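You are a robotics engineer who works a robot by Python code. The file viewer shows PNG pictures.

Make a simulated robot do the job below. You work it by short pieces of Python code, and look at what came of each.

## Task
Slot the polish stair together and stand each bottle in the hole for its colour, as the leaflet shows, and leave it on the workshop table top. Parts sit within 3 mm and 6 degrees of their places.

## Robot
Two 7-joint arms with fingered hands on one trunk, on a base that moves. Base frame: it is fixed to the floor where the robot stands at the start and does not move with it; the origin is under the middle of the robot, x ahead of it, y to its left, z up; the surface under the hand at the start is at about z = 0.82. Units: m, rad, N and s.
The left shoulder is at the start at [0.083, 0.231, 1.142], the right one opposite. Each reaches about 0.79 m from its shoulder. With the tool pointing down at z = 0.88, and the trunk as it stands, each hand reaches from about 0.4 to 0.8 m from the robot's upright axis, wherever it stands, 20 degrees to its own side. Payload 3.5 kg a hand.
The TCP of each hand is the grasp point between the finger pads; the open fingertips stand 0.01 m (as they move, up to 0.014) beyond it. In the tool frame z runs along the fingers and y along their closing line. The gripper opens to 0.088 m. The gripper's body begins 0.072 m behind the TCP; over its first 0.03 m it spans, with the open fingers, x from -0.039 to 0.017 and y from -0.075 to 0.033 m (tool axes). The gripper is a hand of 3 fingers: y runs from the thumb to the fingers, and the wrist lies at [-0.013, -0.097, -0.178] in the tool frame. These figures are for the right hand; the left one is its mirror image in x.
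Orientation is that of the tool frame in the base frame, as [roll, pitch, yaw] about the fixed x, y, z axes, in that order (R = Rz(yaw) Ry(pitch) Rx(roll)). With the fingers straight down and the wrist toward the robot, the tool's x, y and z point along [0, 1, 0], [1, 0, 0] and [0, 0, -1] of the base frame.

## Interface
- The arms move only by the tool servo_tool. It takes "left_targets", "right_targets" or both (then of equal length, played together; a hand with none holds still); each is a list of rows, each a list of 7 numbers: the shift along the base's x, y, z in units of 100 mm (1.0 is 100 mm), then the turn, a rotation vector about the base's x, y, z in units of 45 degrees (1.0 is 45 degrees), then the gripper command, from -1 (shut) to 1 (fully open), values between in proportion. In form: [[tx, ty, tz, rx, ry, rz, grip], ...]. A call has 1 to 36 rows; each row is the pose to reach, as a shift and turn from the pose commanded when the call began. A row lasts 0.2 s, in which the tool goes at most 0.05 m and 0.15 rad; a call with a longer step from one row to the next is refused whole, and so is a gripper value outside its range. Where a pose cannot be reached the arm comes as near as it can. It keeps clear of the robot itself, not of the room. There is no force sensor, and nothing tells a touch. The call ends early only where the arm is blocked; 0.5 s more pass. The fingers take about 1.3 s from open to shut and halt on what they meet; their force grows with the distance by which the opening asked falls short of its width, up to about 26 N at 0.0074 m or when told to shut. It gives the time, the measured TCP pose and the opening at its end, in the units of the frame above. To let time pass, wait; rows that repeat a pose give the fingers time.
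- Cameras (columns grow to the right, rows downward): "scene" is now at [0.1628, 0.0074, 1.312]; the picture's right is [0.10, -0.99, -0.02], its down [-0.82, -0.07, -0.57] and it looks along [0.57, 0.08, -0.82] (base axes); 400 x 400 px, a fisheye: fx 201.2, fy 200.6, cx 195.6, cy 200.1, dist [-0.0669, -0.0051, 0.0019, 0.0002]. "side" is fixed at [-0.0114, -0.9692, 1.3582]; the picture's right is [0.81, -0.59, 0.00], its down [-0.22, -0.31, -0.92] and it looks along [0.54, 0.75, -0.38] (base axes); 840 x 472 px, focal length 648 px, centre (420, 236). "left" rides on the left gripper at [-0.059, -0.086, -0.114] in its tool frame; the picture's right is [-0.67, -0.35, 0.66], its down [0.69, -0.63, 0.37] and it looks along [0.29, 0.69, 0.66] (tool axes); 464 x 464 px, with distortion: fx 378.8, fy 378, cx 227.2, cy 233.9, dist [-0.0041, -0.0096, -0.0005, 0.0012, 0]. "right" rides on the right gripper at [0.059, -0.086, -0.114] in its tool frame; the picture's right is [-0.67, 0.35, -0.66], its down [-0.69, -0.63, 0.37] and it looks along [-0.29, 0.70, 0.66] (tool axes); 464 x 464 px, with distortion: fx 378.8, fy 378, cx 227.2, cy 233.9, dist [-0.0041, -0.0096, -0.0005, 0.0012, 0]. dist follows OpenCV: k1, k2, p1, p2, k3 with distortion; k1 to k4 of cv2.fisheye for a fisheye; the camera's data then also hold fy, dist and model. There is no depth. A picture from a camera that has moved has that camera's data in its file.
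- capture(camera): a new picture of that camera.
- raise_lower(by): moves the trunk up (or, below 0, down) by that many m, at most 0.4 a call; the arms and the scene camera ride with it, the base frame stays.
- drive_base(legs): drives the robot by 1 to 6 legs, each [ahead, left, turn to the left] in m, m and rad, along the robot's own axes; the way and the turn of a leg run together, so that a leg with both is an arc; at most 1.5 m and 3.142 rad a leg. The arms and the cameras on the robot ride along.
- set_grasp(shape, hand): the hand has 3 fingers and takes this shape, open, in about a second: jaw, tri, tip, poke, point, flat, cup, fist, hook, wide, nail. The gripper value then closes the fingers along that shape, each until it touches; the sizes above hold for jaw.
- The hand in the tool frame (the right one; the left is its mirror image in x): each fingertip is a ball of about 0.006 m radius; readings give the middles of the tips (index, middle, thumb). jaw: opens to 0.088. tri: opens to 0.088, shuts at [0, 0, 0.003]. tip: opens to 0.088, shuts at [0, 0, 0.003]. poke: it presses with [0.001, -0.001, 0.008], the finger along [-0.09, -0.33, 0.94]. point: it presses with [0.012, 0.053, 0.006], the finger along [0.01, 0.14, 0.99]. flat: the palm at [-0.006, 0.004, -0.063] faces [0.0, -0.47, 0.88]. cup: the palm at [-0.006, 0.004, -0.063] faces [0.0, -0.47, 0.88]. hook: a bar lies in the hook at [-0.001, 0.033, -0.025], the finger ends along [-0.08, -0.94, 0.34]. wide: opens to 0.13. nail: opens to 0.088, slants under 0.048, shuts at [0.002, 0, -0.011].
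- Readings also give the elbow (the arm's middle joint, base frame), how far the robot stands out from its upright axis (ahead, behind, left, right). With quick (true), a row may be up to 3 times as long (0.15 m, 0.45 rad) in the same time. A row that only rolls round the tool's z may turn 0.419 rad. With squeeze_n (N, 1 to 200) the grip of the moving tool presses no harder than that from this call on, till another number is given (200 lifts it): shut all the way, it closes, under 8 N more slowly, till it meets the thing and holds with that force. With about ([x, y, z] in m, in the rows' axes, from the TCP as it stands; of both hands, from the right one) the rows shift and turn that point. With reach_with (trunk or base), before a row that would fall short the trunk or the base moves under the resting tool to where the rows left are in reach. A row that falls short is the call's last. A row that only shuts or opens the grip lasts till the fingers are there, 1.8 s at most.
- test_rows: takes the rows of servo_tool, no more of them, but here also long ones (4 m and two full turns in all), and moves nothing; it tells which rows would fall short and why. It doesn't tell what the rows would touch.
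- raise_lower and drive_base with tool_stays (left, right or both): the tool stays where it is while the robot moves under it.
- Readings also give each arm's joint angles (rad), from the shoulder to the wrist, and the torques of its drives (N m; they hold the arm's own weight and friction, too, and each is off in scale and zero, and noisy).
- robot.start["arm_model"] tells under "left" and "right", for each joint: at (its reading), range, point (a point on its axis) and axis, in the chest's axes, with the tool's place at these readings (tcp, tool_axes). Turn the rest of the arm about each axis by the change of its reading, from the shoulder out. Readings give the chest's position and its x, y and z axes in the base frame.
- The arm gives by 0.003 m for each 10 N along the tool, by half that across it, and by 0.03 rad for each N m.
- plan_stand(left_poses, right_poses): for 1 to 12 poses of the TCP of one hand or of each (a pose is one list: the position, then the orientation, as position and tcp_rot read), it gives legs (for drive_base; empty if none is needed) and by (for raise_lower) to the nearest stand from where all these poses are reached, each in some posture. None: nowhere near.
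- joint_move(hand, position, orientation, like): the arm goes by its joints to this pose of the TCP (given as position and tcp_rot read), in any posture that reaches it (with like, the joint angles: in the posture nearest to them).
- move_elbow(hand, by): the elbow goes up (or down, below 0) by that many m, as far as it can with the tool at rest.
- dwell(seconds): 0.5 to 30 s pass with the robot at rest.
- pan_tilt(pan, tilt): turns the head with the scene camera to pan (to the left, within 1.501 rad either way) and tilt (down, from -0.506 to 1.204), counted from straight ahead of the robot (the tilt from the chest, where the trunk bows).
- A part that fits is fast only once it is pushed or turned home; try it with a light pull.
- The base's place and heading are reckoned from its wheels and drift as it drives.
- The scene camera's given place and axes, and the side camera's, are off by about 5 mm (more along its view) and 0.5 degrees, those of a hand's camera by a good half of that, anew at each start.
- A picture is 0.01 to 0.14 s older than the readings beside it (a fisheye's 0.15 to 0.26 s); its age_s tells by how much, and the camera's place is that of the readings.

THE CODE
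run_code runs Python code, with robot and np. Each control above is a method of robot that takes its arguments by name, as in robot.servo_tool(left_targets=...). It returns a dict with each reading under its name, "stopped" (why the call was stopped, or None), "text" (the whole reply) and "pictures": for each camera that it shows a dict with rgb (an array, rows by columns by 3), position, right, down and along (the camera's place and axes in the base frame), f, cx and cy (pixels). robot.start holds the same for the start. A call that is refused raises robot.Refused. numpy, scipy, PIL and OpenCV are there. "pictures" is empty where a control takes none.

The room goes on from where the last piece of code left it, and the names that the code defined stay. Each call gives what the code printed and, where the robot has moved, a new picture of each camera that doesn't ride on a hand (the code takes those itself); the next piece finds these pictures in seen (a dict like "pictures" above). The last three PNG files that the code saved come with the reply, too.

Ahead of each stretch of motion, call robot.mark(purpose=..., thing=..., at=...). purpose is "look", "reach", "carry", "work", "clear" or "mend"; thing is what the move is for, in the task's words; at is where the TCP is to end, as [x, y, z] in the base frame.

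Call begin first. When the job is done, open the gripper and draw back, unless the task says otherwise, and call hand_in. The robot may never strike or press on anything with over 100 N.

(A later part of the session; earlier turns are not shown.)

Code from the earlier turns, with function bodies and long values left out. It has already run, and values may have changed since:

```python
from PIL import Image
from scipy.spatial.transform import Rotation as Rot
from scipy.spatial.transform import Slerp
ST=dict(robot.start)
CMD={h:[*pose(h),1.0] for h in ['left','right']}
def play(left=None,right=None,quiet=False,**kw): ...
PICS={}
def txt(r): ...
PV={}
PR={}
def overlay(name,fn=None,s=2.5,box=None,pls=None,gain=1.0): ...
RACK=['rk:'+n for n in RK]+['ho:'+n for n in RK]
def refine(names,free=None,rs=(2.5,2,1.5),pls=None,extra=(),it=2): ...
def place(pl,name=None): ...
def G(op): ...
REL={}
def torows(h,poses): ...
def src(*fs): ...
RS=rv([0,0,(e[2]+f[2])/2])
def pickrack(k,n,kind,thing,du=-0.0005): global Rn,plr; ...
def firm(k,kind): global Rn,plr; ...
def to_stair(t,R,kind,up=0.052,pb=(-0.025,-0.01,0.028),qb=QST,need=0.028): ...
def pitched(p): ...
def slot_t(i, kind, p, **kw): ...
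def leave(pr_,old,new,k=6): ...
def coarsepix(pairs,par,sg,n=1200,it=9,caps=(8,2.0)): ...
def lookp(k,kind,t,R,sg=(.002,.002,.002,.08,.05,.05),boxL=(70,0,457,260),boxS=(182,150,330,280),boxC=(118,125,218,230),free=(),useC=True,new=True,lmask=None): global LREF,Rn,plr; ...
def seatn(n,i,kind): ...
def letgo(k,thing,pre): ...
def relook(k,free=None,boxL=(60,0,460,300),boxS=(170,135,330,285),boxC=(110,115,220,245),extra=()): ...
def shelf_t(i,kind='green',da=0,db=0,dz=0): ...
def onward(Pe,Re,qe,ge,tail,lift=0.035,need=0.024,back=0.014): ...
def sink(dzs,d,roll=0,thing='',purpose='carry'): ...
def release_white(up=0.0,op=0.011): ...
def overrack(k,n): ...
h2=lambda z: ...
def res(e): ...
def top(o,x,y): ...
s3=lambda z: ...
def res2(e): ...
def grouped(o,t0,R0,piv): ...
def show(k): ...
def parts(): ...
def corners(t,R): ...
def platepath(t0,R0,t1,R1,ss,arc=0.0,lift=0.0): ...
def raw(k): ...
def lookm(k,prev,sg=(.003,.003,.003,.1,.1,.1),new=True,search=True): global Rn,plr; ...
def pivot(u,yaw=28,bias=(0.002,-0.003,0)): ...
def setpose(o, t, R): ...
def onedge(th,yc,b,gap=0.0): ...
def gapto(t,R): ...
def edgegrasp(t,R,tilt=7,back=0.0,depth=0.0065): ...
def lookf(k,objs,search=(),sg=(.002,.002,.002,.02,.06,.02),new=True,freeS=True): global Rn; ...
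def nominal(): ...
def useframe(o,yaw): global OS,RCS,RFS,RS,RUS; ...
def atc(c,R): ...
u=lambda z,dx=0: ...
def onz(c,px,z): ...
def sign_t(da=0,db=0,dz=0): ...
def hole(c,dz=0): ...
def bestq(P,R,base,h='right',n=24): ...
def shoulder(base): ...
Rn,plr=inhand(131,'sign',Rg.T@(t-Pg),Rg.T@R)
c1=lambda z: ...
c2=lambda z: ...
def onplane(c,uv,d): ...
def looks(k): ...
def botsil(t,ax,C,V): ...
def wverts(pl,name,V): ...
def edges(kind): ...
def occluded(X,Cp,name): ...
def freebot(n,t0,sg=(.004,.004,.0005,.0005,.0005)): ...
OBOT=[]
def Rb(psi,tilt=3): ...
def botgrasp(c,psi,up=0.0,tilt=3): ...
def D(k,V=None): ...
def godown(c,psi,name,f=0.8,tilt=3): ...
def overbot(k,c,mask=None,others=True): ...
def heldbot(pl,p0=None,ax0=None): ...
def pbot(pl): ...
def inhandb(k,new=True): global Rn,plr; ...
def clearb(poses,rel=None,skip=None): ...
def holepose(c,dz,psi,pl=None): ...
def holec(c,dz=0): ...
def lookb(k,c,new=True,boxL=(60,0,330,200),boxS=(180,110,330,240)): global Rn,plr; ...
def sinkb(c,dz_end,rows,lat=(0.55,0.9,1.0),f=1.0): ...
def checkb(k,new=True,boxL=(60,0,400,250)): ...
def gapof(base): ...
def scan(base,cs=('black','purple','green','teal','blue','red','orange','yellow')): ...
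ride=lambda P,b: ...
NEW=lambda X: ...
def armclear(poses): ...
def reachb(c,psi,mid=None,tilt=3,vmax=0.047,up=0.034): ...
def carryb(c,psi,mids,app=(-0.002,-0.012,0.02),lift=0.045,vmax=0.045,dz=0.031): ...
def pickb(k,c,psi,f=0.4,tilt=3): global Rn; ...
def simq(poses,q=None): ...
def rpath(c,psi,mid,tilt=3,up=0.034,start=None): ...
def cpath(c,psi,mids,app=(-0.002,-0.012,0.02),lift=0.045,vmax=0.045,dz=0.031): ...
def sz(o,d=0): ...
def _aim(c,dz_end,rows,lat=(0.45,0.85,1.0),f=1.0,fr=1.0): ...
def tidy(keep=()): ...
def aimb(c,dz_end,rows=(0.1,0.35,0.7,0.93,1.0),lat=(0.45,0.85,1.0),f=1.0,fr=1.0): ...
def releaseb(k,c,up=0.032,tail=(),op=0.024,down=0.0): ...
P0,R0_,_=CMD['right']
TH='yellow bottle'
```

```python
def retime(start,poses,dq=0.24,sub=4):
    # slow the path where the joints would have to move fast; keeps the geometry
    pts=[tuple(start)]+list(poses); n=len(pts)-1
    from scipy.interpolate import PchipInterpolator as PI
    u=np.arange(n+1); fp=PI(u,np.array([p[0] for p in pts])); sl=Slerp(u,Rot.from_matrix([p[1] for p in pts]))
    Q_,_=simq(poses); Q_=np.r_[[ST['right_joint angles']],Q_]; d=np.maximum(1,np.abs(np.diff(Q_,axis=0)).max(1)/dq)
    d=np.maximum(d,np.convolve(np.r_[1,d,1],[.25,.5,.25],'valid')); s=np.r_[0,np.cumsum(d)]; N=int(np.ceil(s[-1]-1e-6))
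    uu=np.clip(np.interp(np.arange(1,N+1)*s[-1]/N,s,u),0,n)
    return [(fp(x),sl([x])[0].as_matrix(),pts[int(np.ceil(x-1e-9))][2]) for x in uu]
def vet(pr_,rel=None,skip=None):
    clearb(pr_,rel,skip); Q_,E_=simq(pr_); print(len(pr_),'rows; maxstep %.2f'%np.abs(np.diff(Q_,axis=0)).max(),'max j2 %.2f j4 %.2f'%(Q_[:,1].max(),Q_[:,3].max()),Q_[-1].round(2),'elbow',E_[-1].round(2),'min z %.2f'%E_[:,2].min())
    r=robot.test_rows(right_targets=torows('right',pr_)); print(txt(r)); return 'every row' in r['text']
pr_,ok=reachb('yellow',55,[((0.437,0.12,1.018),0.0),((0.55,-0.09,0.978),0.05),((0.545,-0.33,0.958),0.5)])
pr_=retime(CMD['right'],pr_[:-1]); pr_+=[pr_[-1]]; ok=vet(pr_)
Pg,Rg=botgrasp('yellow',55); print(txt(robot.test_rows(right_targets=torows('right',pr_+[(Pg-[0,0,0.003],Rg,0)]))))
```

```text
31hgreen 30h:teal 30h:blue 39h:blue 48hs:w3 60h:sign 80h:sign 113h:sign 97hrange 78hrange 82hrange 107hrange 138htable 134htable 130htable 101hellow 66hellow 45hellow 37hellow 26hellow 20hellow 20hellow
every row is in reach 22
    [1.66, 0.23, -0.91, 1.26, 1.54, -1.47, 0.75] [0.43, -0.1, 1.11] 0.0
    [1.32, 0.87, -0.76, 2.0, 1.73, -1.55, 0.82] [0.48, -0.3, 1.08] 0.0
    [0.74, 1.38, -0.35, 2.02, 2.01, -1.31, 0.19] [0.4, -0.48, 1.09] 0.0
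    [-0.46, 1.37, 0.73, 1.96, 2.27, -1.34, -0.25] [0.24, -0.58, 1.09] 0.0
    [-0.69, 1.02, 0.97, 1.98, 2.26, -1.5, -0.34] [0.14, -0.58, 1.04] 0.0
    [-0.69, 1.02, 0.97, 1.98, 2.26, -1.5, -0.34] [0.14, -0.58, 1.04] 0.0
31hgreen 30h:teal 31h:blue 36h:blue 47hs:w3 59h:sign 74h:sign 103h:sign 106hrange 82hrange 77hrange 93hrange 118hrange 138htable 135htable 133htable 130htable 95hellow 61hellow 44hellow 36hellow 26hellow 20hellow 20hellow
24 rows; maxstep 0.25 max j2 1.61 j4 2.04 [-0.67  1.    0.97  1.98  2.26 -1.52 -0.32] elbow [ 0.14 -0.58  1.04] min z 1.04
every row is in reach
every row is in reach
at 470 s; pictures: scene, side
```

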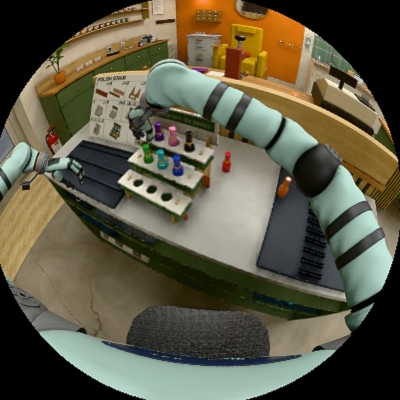

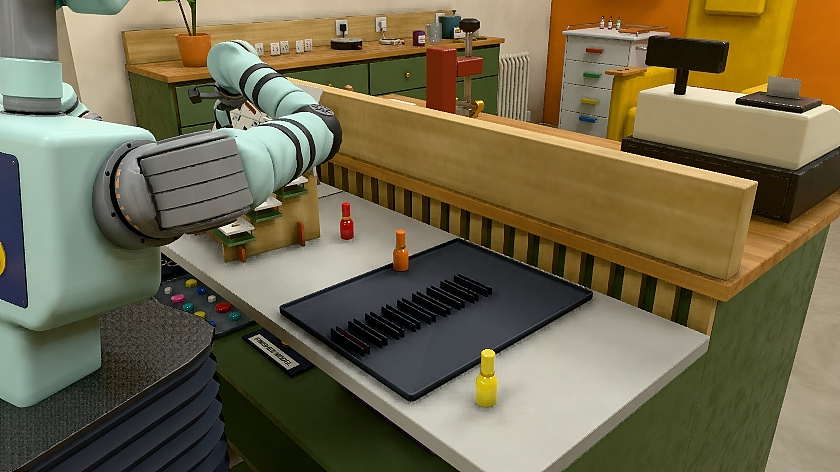

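```python
assert ok
robot.mark(purpose='reach',thing=TH,at=[float(x) for x in Pg])
play(right=pr_)
Rn=overbot(183,'yellow')
```

```text
right pos [ 0.4668 -0.4543  0.9227] err mm [-2.   0.1  0.1] rot err deg [-0.1   0.14  0.42] open 0.0334 q [-0.642, 0.976, 0.988, 2.002, 2.262, -1.576, -0.286]
t 475.9
R183 n 57 med px 0.21 in1 0.89 pic mm [-0.67  0.66  0.5 ] deg [ 0.04  0.04 -0.04]
R183 n 56 med px 0.22 in1 0.95 pic mm [-0.61  0.57  0.85] deg [ 0.03  0.05 -0.04]
bottle in tool [-2.2  1.4 32.7] cmd-true [1.7 1.2 1.1] moved [0.1 0.1 0.3] [[0.0048, 0.0225, 0.003], [-0.0084, 0.0223, 0.0041], [-0.0003, -0.0244, 0.0021]] elbow [0.1383, -0.5817, 1.0252]
at 476 s; pictures: scene, side, a.png
```

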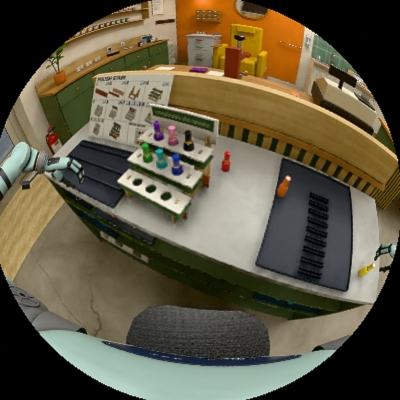

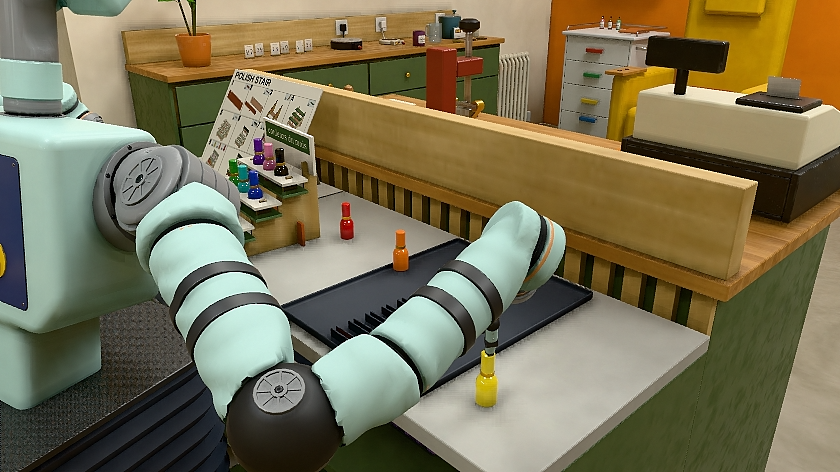

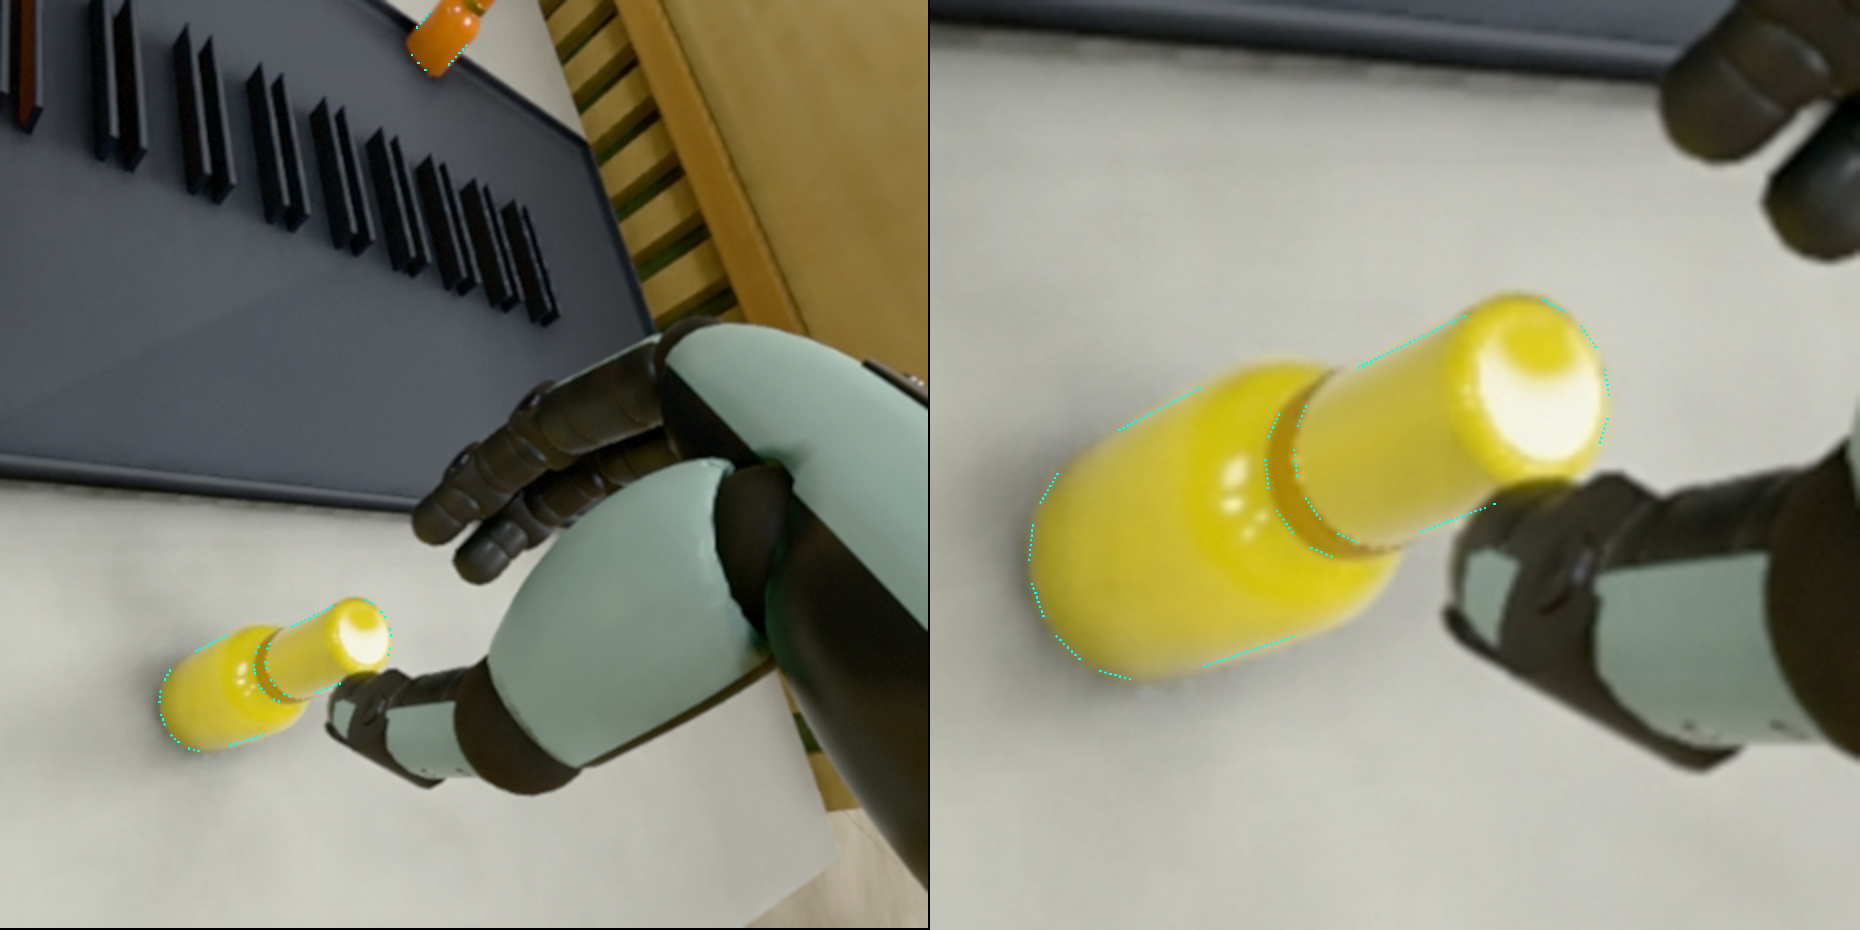

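```python
def zz(n,box,s,g=0.6):
    a=PICS[n]['rgb'][box[1]:box[3],box[0]:box[2]].astype(float)/255
    return Image.fromarray((255*a**g).astype(np.uint8)).resize((int((box[2]-box[0])*s),int((box[3]-box[1])*s)),Image.BICUBIC)
names=[n for n in PICS if PICS[n].get('cam')=='side']; print(names[:6],len(names))
im=Image.new('RGB',(1860,1200))
im.paste(zz('R183',(0,0,120,120),5),(0,0)); im.paste(zz('S182',(315,285,435,375),5),(620,0)); im.paste(zz(names[0],(230,190,530,400),2),(1240,0))
im.paste(zz('R162',(0,0,160,80),5),(0,620))
im.save('a.png'); print(list(RACK.keys()) if isinstance(RACK,dict) else RACK)
```

```text
['S2', 'S3', 'S4', 'S5', 'S6', 'S7'] 134
['rk:railF', 'rk:railB', 'rk:g1', 'rk:w1', 'rk:g2', 'rk:w2', 'rk:g3', 'rk:w3', 'rk:sign', 'ho:railF', 'ho:railB', 'ho:g1', 'ho:w1', 'ho:g2', 'ho:w2', 'ho:g3', 'ho:w3', 'ho:sign']
at 476 s; pictures: a.png
```

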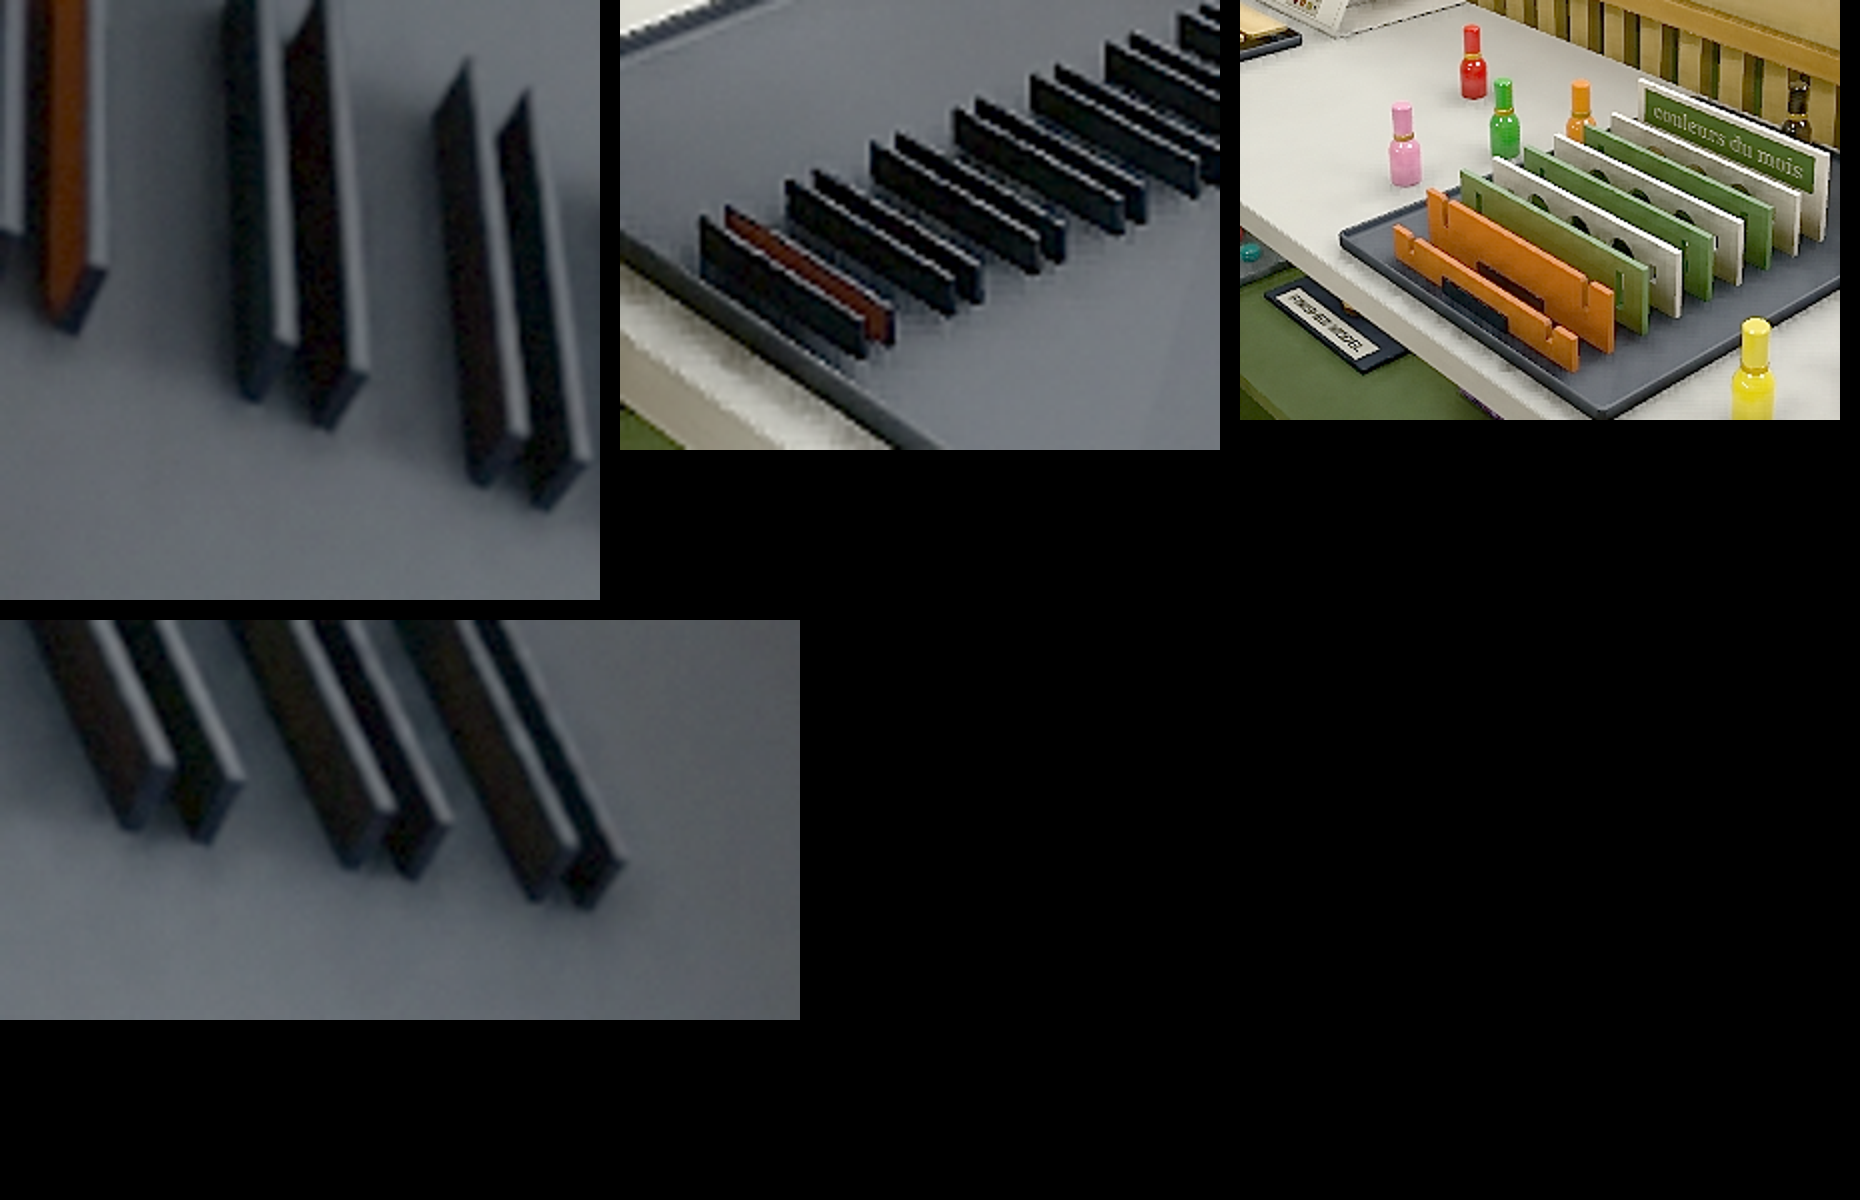

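```python
if pickb(184,'yellow',55,f=0.5):
    print(holec('yellow'))
    pr_=cpath('yellow',80,[((0.54,-0.34,0.962),0.5),((0.52,-0.10,0.975),0.95),((0.0,-0.12,0.026),1.0,'rel')],app=(-0.002,-0.012,0.02))
    pr_=retime(CMD['right'],pr_[:-1]); pr_+=[pr_[-1]]; ok=vet(pr_,REL[plr](PV),'B:yellow')
```

```text
right pos [ 0.4682 -0.4526  0.8894] err mm [-1.5  1.  -0.1] rot err deg [-0.1   0.14  0.42] open 0.0334 q [-0.586, 0.913, 0.908, 1.991, 2.183, -1.569, -0.326]
t 477.3
R184 n 57 med px 0.20 in1 0.96 pic mm [-1.07  1.31 -0.21] deg [0.05 0.08 0.02]
R184 n 56 med px 0.20 in1 0.98 pic mm [-0.91  0.63  0.59] deg [0.07 0.1  0.02]
bottle in tool [-2.7  1.1  0.1] cmd-true [ 1.6 -0.6  0.5] moved [0.5 1.  0.2] [[0.0048, 0.0225, 0.003], [-0.0084, 0.0223, 0.0041], [-0.0003, -0.0244, 0.0021]] elbow [0.1373, -0.5734, 1.0062]
right pos [ 0.4681 -0.4527  0.8892] err mm [-1.6  0.9 -0.3] rot err deg [-0.1   0.14  0.42] open 0.0125 q [-0.586, 0.913, 0.908, 1.991, 2.183, -1.569, -0.326]
t 479.4
coarse 0.28
R185 n 36 med px 0.18 in1 1.00 pic mm [0. 0. 0.] deg [0. 0. 0.]
pinch point in tool mm [-2.9 -0.8 -1.6] bottom [-3.6 -2.6 65.9] lean x,y deg [0.6 1.5] open 0.0125 [[0.0052, 0.0087, 0.0032], [-0.01, 0.0117, 0.0035], [0.0001, -0.0115, 0.0021]]
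sd [0.0003 0.0005 0.0007 0.0044 0.0026]
[0.3761 0.2093 0.8672]
8ptable 26ptable 43ptable 55ptable 63ptable 71ptable 75ptable 78ptable 80ptable 81ptable 83ptable 85ptable 76prange 80prange 92ptable 94ptable 97ptable 81ps:w2 52ps:w2 29ps:w2 20ps:w2 20ps:w2 19ps:w1 11ps:w1 8ps:w1 8ps:w1
26 rows; maxstep 0.24 max j2 1.64 j4 2.22 [ 1.5   0.41 -1.01  1.73  1.46 -1.49  1.04] elbow [ 0.46 -0.16  1.07] min z 1.01
every row is in reach
at 479 s; pictures: scene, side, a.png
```

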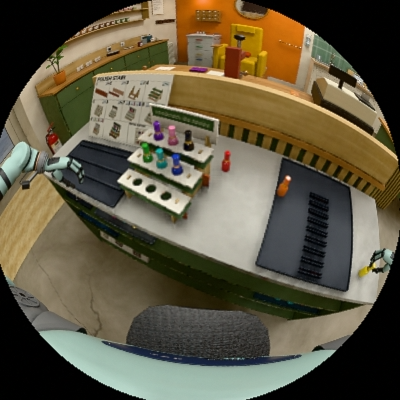

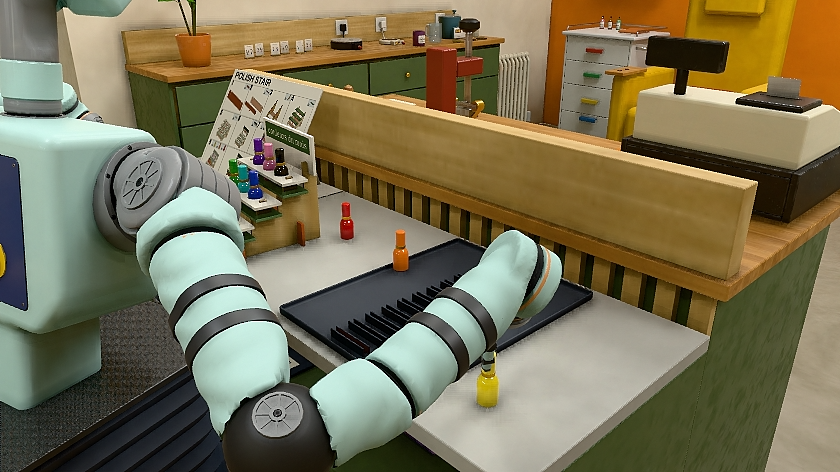

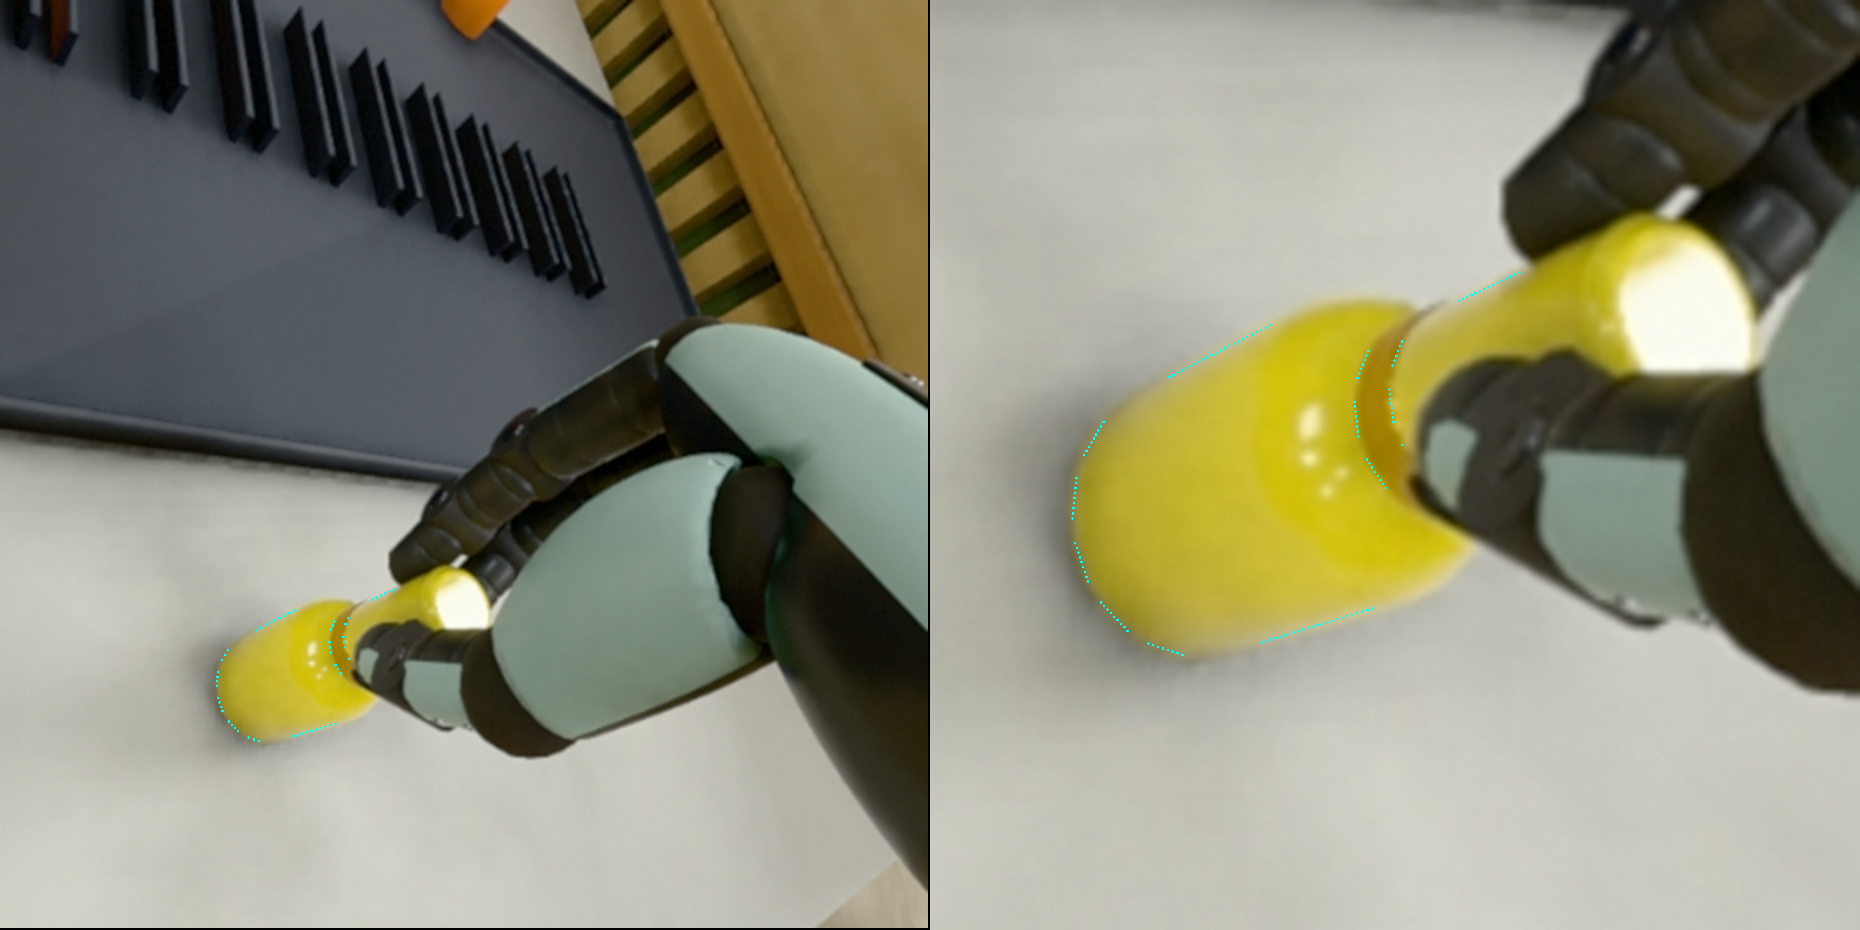

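```python
assert ok
robot.mark(purpose='carry',thing=TH,at=[float(x) for x in pr_[-1][0]])
play(right=pr_); OBOT.remove('B:yellow')
lookb(186,'yellow',boxL=(220,0,380,120))
```

```text
right pos [0.3729 0.2108 0.9626] err mm [-0.5  0.2 -1.6] rot err deg [0.06 0.   0.  ] open 0.0104 q [1.484, 0.405, -1.007, 1.749, 1.45, -1.51, 1.059]
t 485.0
R186 n 36 med px 0.21 in1 0.94 pic mm [-0.5 -0.3  0. ] deg [ 0.06 -0.06  0.06]
L186 n 1112 med px 0.21 in1 0.91 pic mm [ 0.24 -0.02 -1.24] deg [ 0.09 -0.09  0.16]
search 0.35
R186 n 908 med px 0.20 in1 0.94 pic mm [-0.82 -0.65 -0.01] deg [ 0.05 -0.04 -0.05]
L186 n 1105 med px 0.21 in1 0.92 pic mm [ 0.27 -0.09 -1.32] deg [ 0.11 -0.08  0.17]
pinch point in tool mm [-2.9 -3.1 -4.7] bottom [-1.2 -4.5 62.7] lean x,y deg [-1.4  1.2] open 0.0104 [[0.0046, 0.0079, 0.0031], [-0.01, 0.0117, 0.0035], [0.0001, -0.0115, 0.0021]]
BOTTOM off (a,b,h) [-2.39 -1.64 32.48] lean (a,b) deg [ 1.98 -0.77] cmd-true [-0.4  0.2  1.6] elbow [0.4596, -0.1592, 1.0676]
at 485 s; pictures: scene, side, a.png
```

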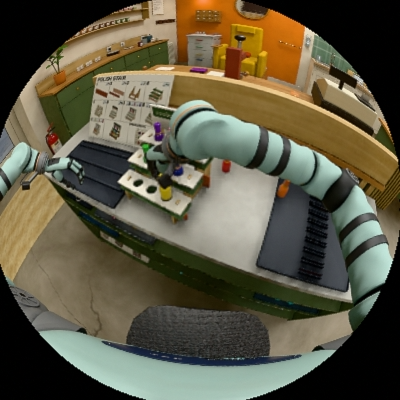

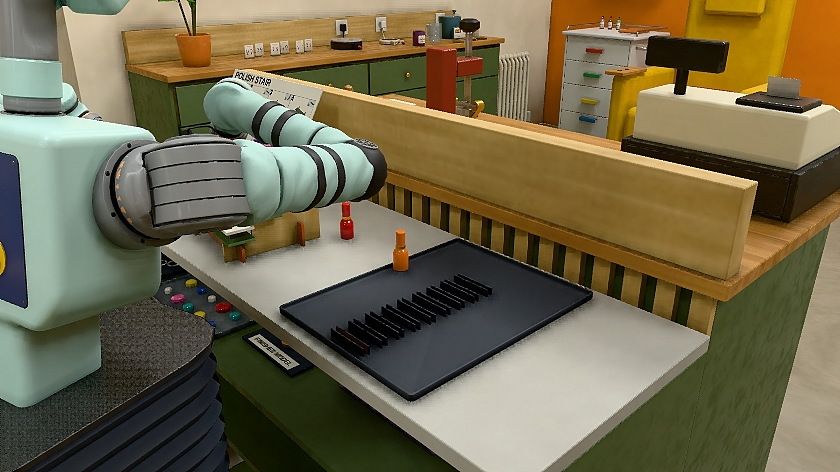

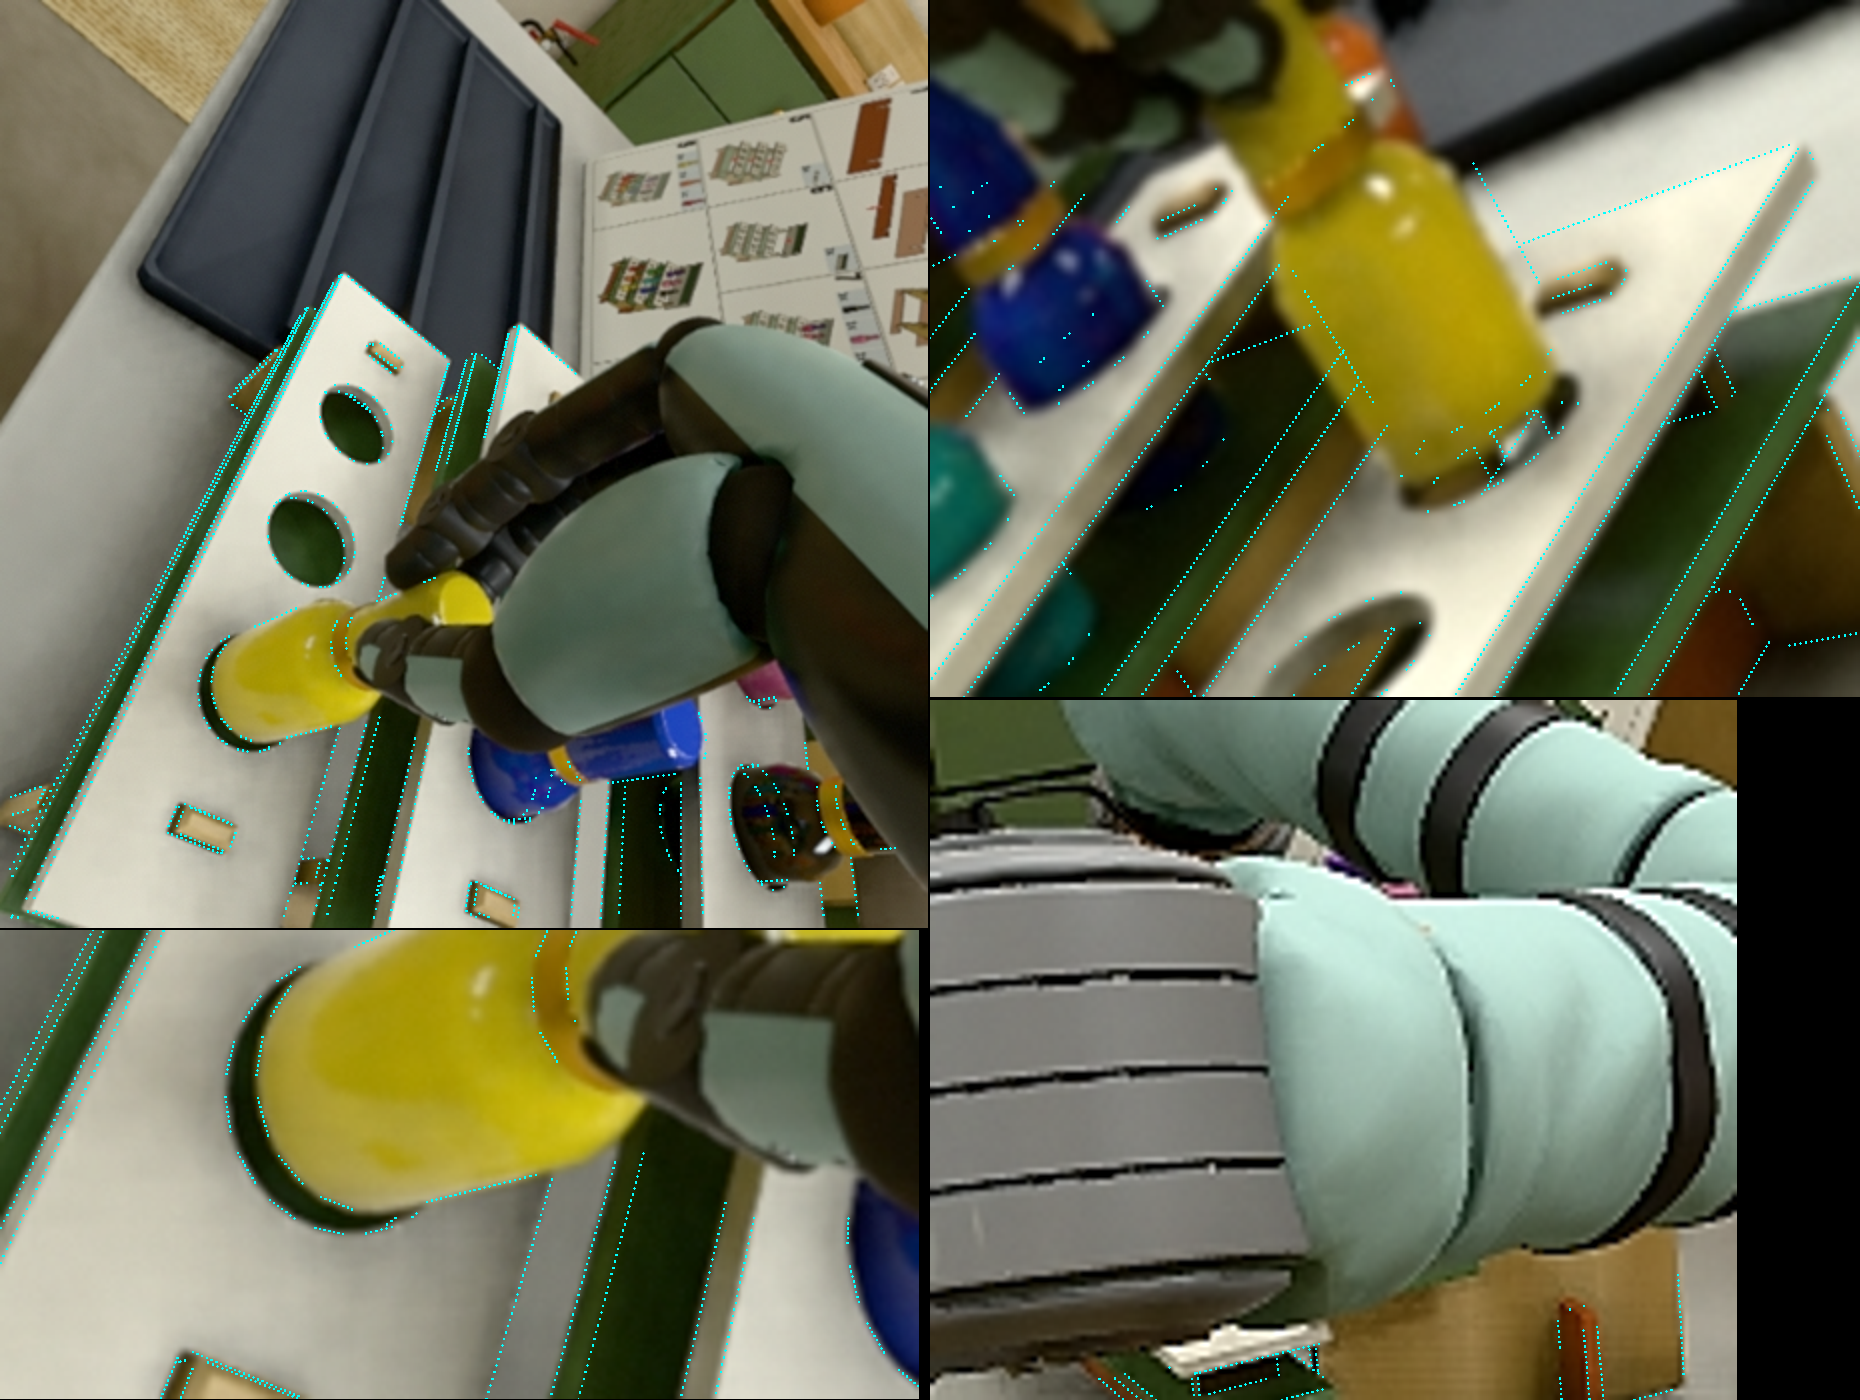

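```python
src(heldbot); print(PV[plr].round(4),PR[plr])
def refitb(k,c,boxL,init=None):
    Rn,Ln_='R%d'%k,'L%d'%k; best=None; e0=PV[plr].copy(); ray=np.array([-0.36,0.52,0.78])
    for d in (-0.002,0,0.002,0.004,0.006):
        PV[plr][:]=e0; PV[plr][:3]+=ray*d; pr0=PR[plr]; PR[plr]=(PV[plr].copy(),np.array([.0004,.0004,.0004,.05,.05]))
        import io,contextlib
        with contextlib.redirect_stdout(io.StringIO()): refine([Rn],free=lambda n:n==plr,rs=(2.5,2),pls=[plr])
        PR[plr]=pr0; t,R=place(plr,Rn); print(d,(PV[plr][:3]*1e3).round(1),np.degrees(PV[plr][3:]).round(1),((t-holec(c))@RS*1e3).round(1))
        yield d,PV[plr].copy()
    PV[plr][:]=e0
im=Image.new('RGB',(1860,1240)); CAND={}
for i,(d,e) in enumerate(refitb(186,'yellow',None)):
    CAND[d]=e; im.paste(overlay('L186',s=6.2,box=(250,0,350,100),pls=[plr]),(620*(i%3),620*(i//3)))
im.save('a.png')
```

```text
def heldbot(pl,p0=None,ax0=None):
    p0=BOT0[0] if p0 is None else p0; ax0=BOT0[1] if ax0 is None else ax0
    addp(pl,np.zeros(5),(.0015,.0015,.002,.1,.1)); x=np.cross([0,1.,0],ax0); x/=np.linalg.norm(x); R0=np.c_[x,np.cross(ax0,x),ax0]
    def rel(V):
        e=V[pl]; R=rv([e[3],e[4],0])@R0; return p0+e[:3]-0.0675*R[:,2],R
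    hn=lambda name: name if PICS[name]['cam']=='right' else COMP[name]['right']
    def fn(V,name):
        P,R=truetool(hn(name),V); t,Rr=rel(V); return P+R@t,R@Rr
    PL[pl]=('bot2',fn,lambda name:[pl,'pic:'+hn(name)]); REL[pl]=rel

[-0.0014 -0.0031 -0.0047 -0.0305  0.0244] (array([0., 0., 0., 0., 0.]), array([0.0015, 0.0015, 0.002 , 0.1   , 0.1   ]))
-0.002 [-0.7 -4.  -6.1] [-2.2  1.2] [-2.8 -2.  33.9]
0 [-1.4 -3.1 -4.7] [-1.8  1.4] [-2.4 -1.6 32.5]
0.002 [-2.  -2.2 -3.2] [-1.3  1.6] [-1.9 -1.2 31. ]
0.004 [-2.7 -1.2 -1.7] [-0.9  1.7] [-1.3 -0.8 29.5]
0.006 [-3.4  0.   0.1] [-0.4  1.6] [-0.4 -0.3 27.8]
at 485 s; pictures: a.png
```

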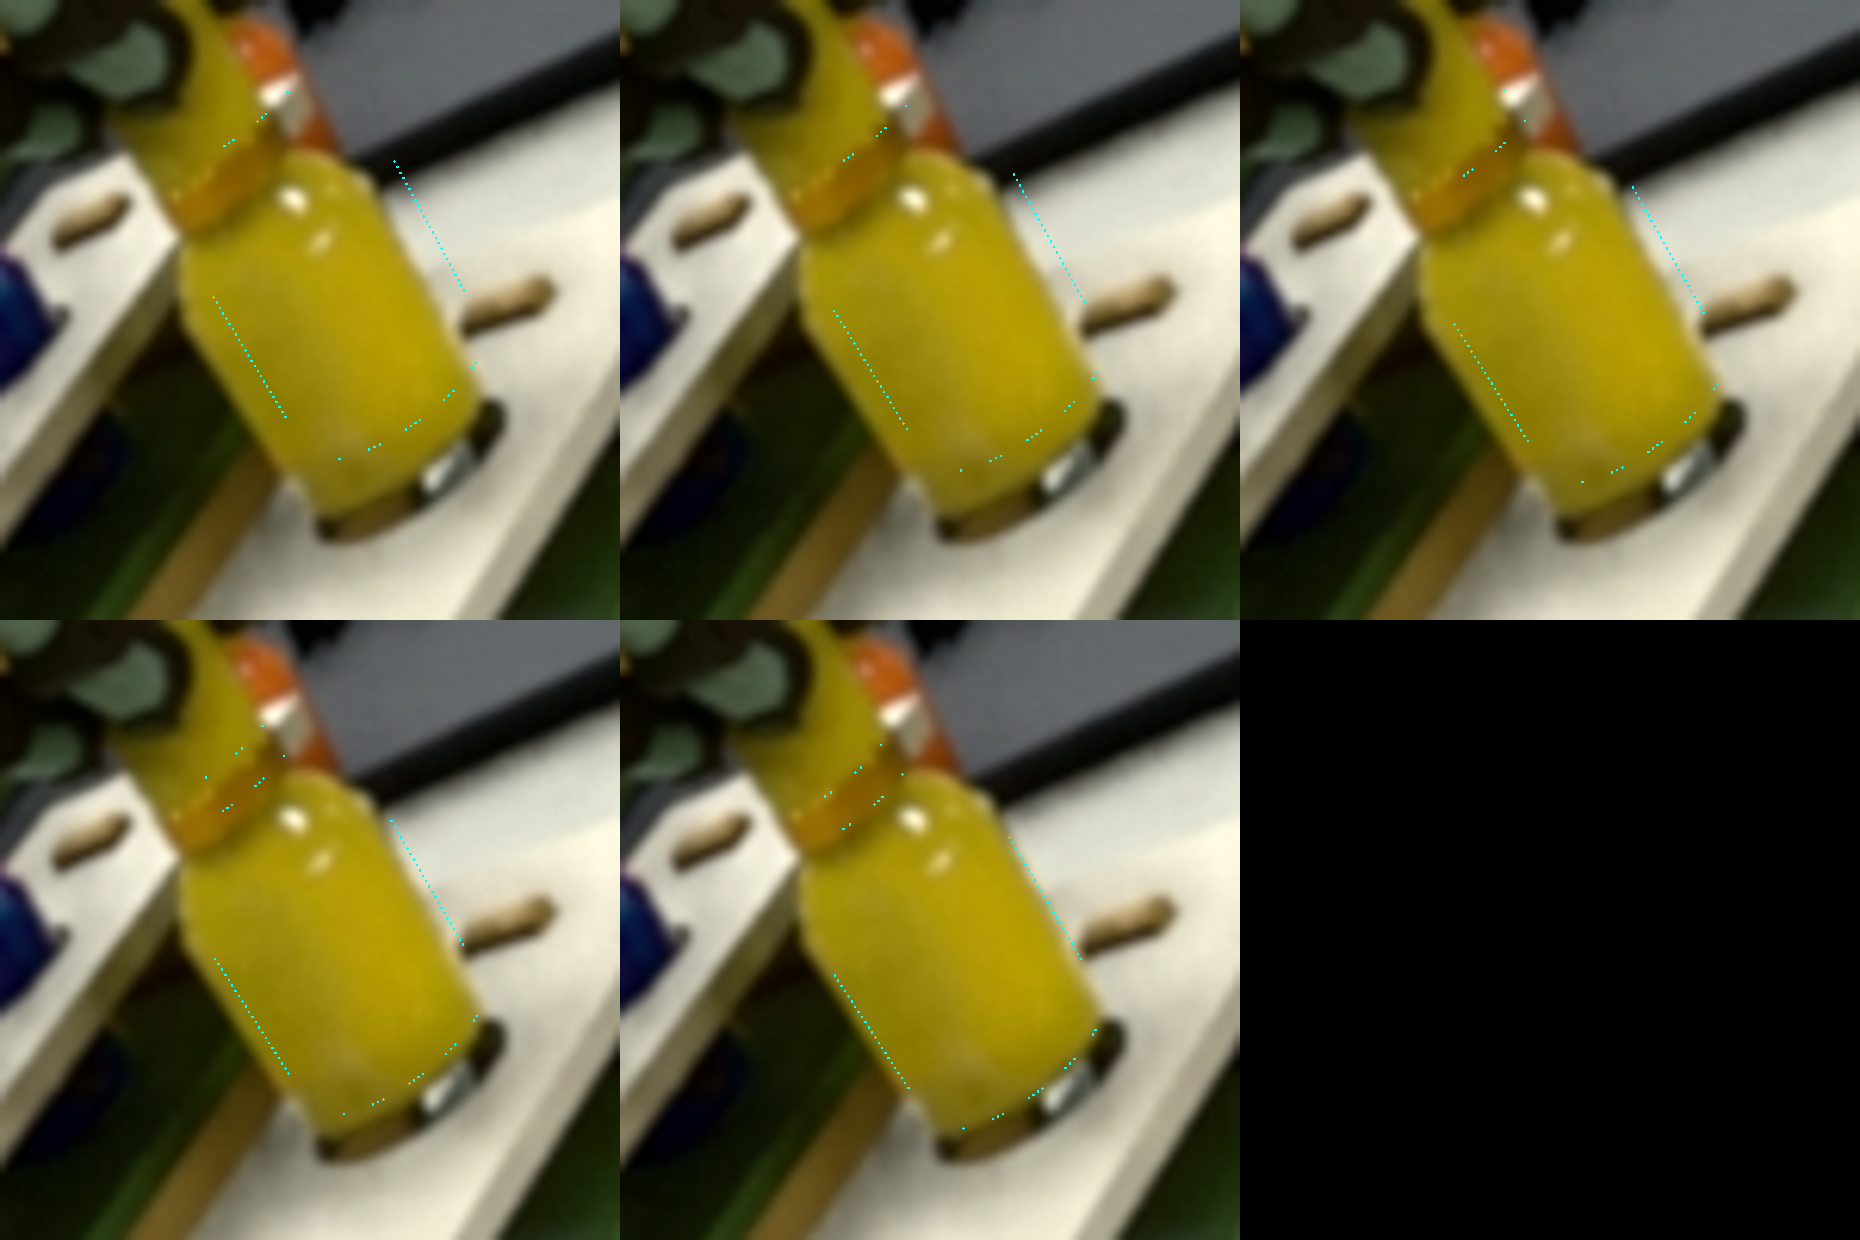

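```python
PV[plr][:]=CAND[0.006]; PR[plr]=(CAND[0.006].copy(),np.array([.0005,.0005,.0005,.02,.02]))
refine(['R186','L186'],free=lambda n:n==plr,rs=(2,1.5),pls=[plr]); pbot(plr)
t,R=place(plr,Rn); off=(t-holec('yellow'))@RS*1e3; print(off.round(2),np.degrees(R[:,2]@RS)[:2].round(2))
def lookb2(k,c,boxL,sd=(.0005,.0005,.0005,.015,.015)):
    # as lookb, but the pose in the hand is held close to the last two-view fit
    global heldbot
    e0=PV[plr].copy(); hb=heldbot
    def hb2(pl,*a):
        hb(pl,*a); PR[pl]=(e0.copy(),np.array(sd))
    heldbot=hb2; cp=globals()['coarsepix']
    globals()['coarsepix']=lambda pairs,p,*a,**kw:(0.0 if p.startswith('h:b') else cp(pairs,p,*a,**kw))
    try: lookb(k,c,boxL=boxL)
    finally: heldbot=hb; globals()['coarsepix']=cp
assert np.hypot(*off[:2])<1.2
aimb('yellow',0.019,rows=(0.15,0.45,0.8,1.0),f=0.8,fr=0.5)
lookb2(187,'yellow',(220,0,380,120))
```

```text
R186 n 907 med px 0.21 in1 0.93 pic mm [-0.82 -0.65 -0.01] deg [ 0.05 -0.04 -0.05]
L186 n 1116 med px 0.21 in1 0.92 pic mm [ 0.27 -0.09 -1.32] deg [ 0.11 -0.08  0.17]
pinch point in tool mm [-5.   0.2  0.4] bottom [-3.1 -2.9 67.8] lean x,y deg [-1.6  2.6] open 0.0104 [[0.0046, 0.0079, 0.0031], [-0.01, 0.0117, 0.0035], [0.0001, -0.0115, 0.0021]]
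[-0.25 -0.21 27.46] [2.45 0.53]
tcp shift [-1.2 -0.2 -8.5]
5ps:w1 3ps:w1 1ps:w1 1ps:w1 1ps:w1
right pos [0.3716 0.2093 0.9553] err mm [-0.6 -1.1 -0.4] rot err deg [0.09 0.06 0.29] open 0.0104 q [1.468, 0.405, -1.023, 1.768, 1.41, -1.504, 1.063]
t 486.9
R187 n 26 med px 0.18 in1 0.88 pic mm [-0.5 -0.3  0. ] deg [ 0.06 -0.06  0.06]
L187 n 1078 med px 0.21 in1 0.92 pic mm [ 0.26  0.32 -1.26] deg [ 0.06 -0.09  0.16]
search 0.33
R187 n 929 med px 0.23 in1 0.94 pic mm [ 0.94  0.09 -0.4 ] deg [ 0.02 -0.1  -0.09]
L187 n 1081 med px 0.21 in1 0.93 pic mm [ 0.28  0.27 -1.31] deg [ 0.07 -0.08  0.16]
pinch point in tool mm [-5.1  0.1  0.6] bottom [-3.3 -2.2 68. ] lean x,y deg [-1.5  1.9] open 0.0104 [[0.0046, 0.0079, 0.0031], [-0.01, 0.0117, 0.0035], [0.0001, -0.0115, 0.0021]]
BOTTOM off (a,b,h) [ 0.01 -0.89 19.01] lean (a,b) deg [ 0.95 -0.22] cmd-true [-0.1  1.6  1.5] elbow [0.4585, -0.1602, 1.0673]
at 487 s; pictures: scene, side, a.png
```

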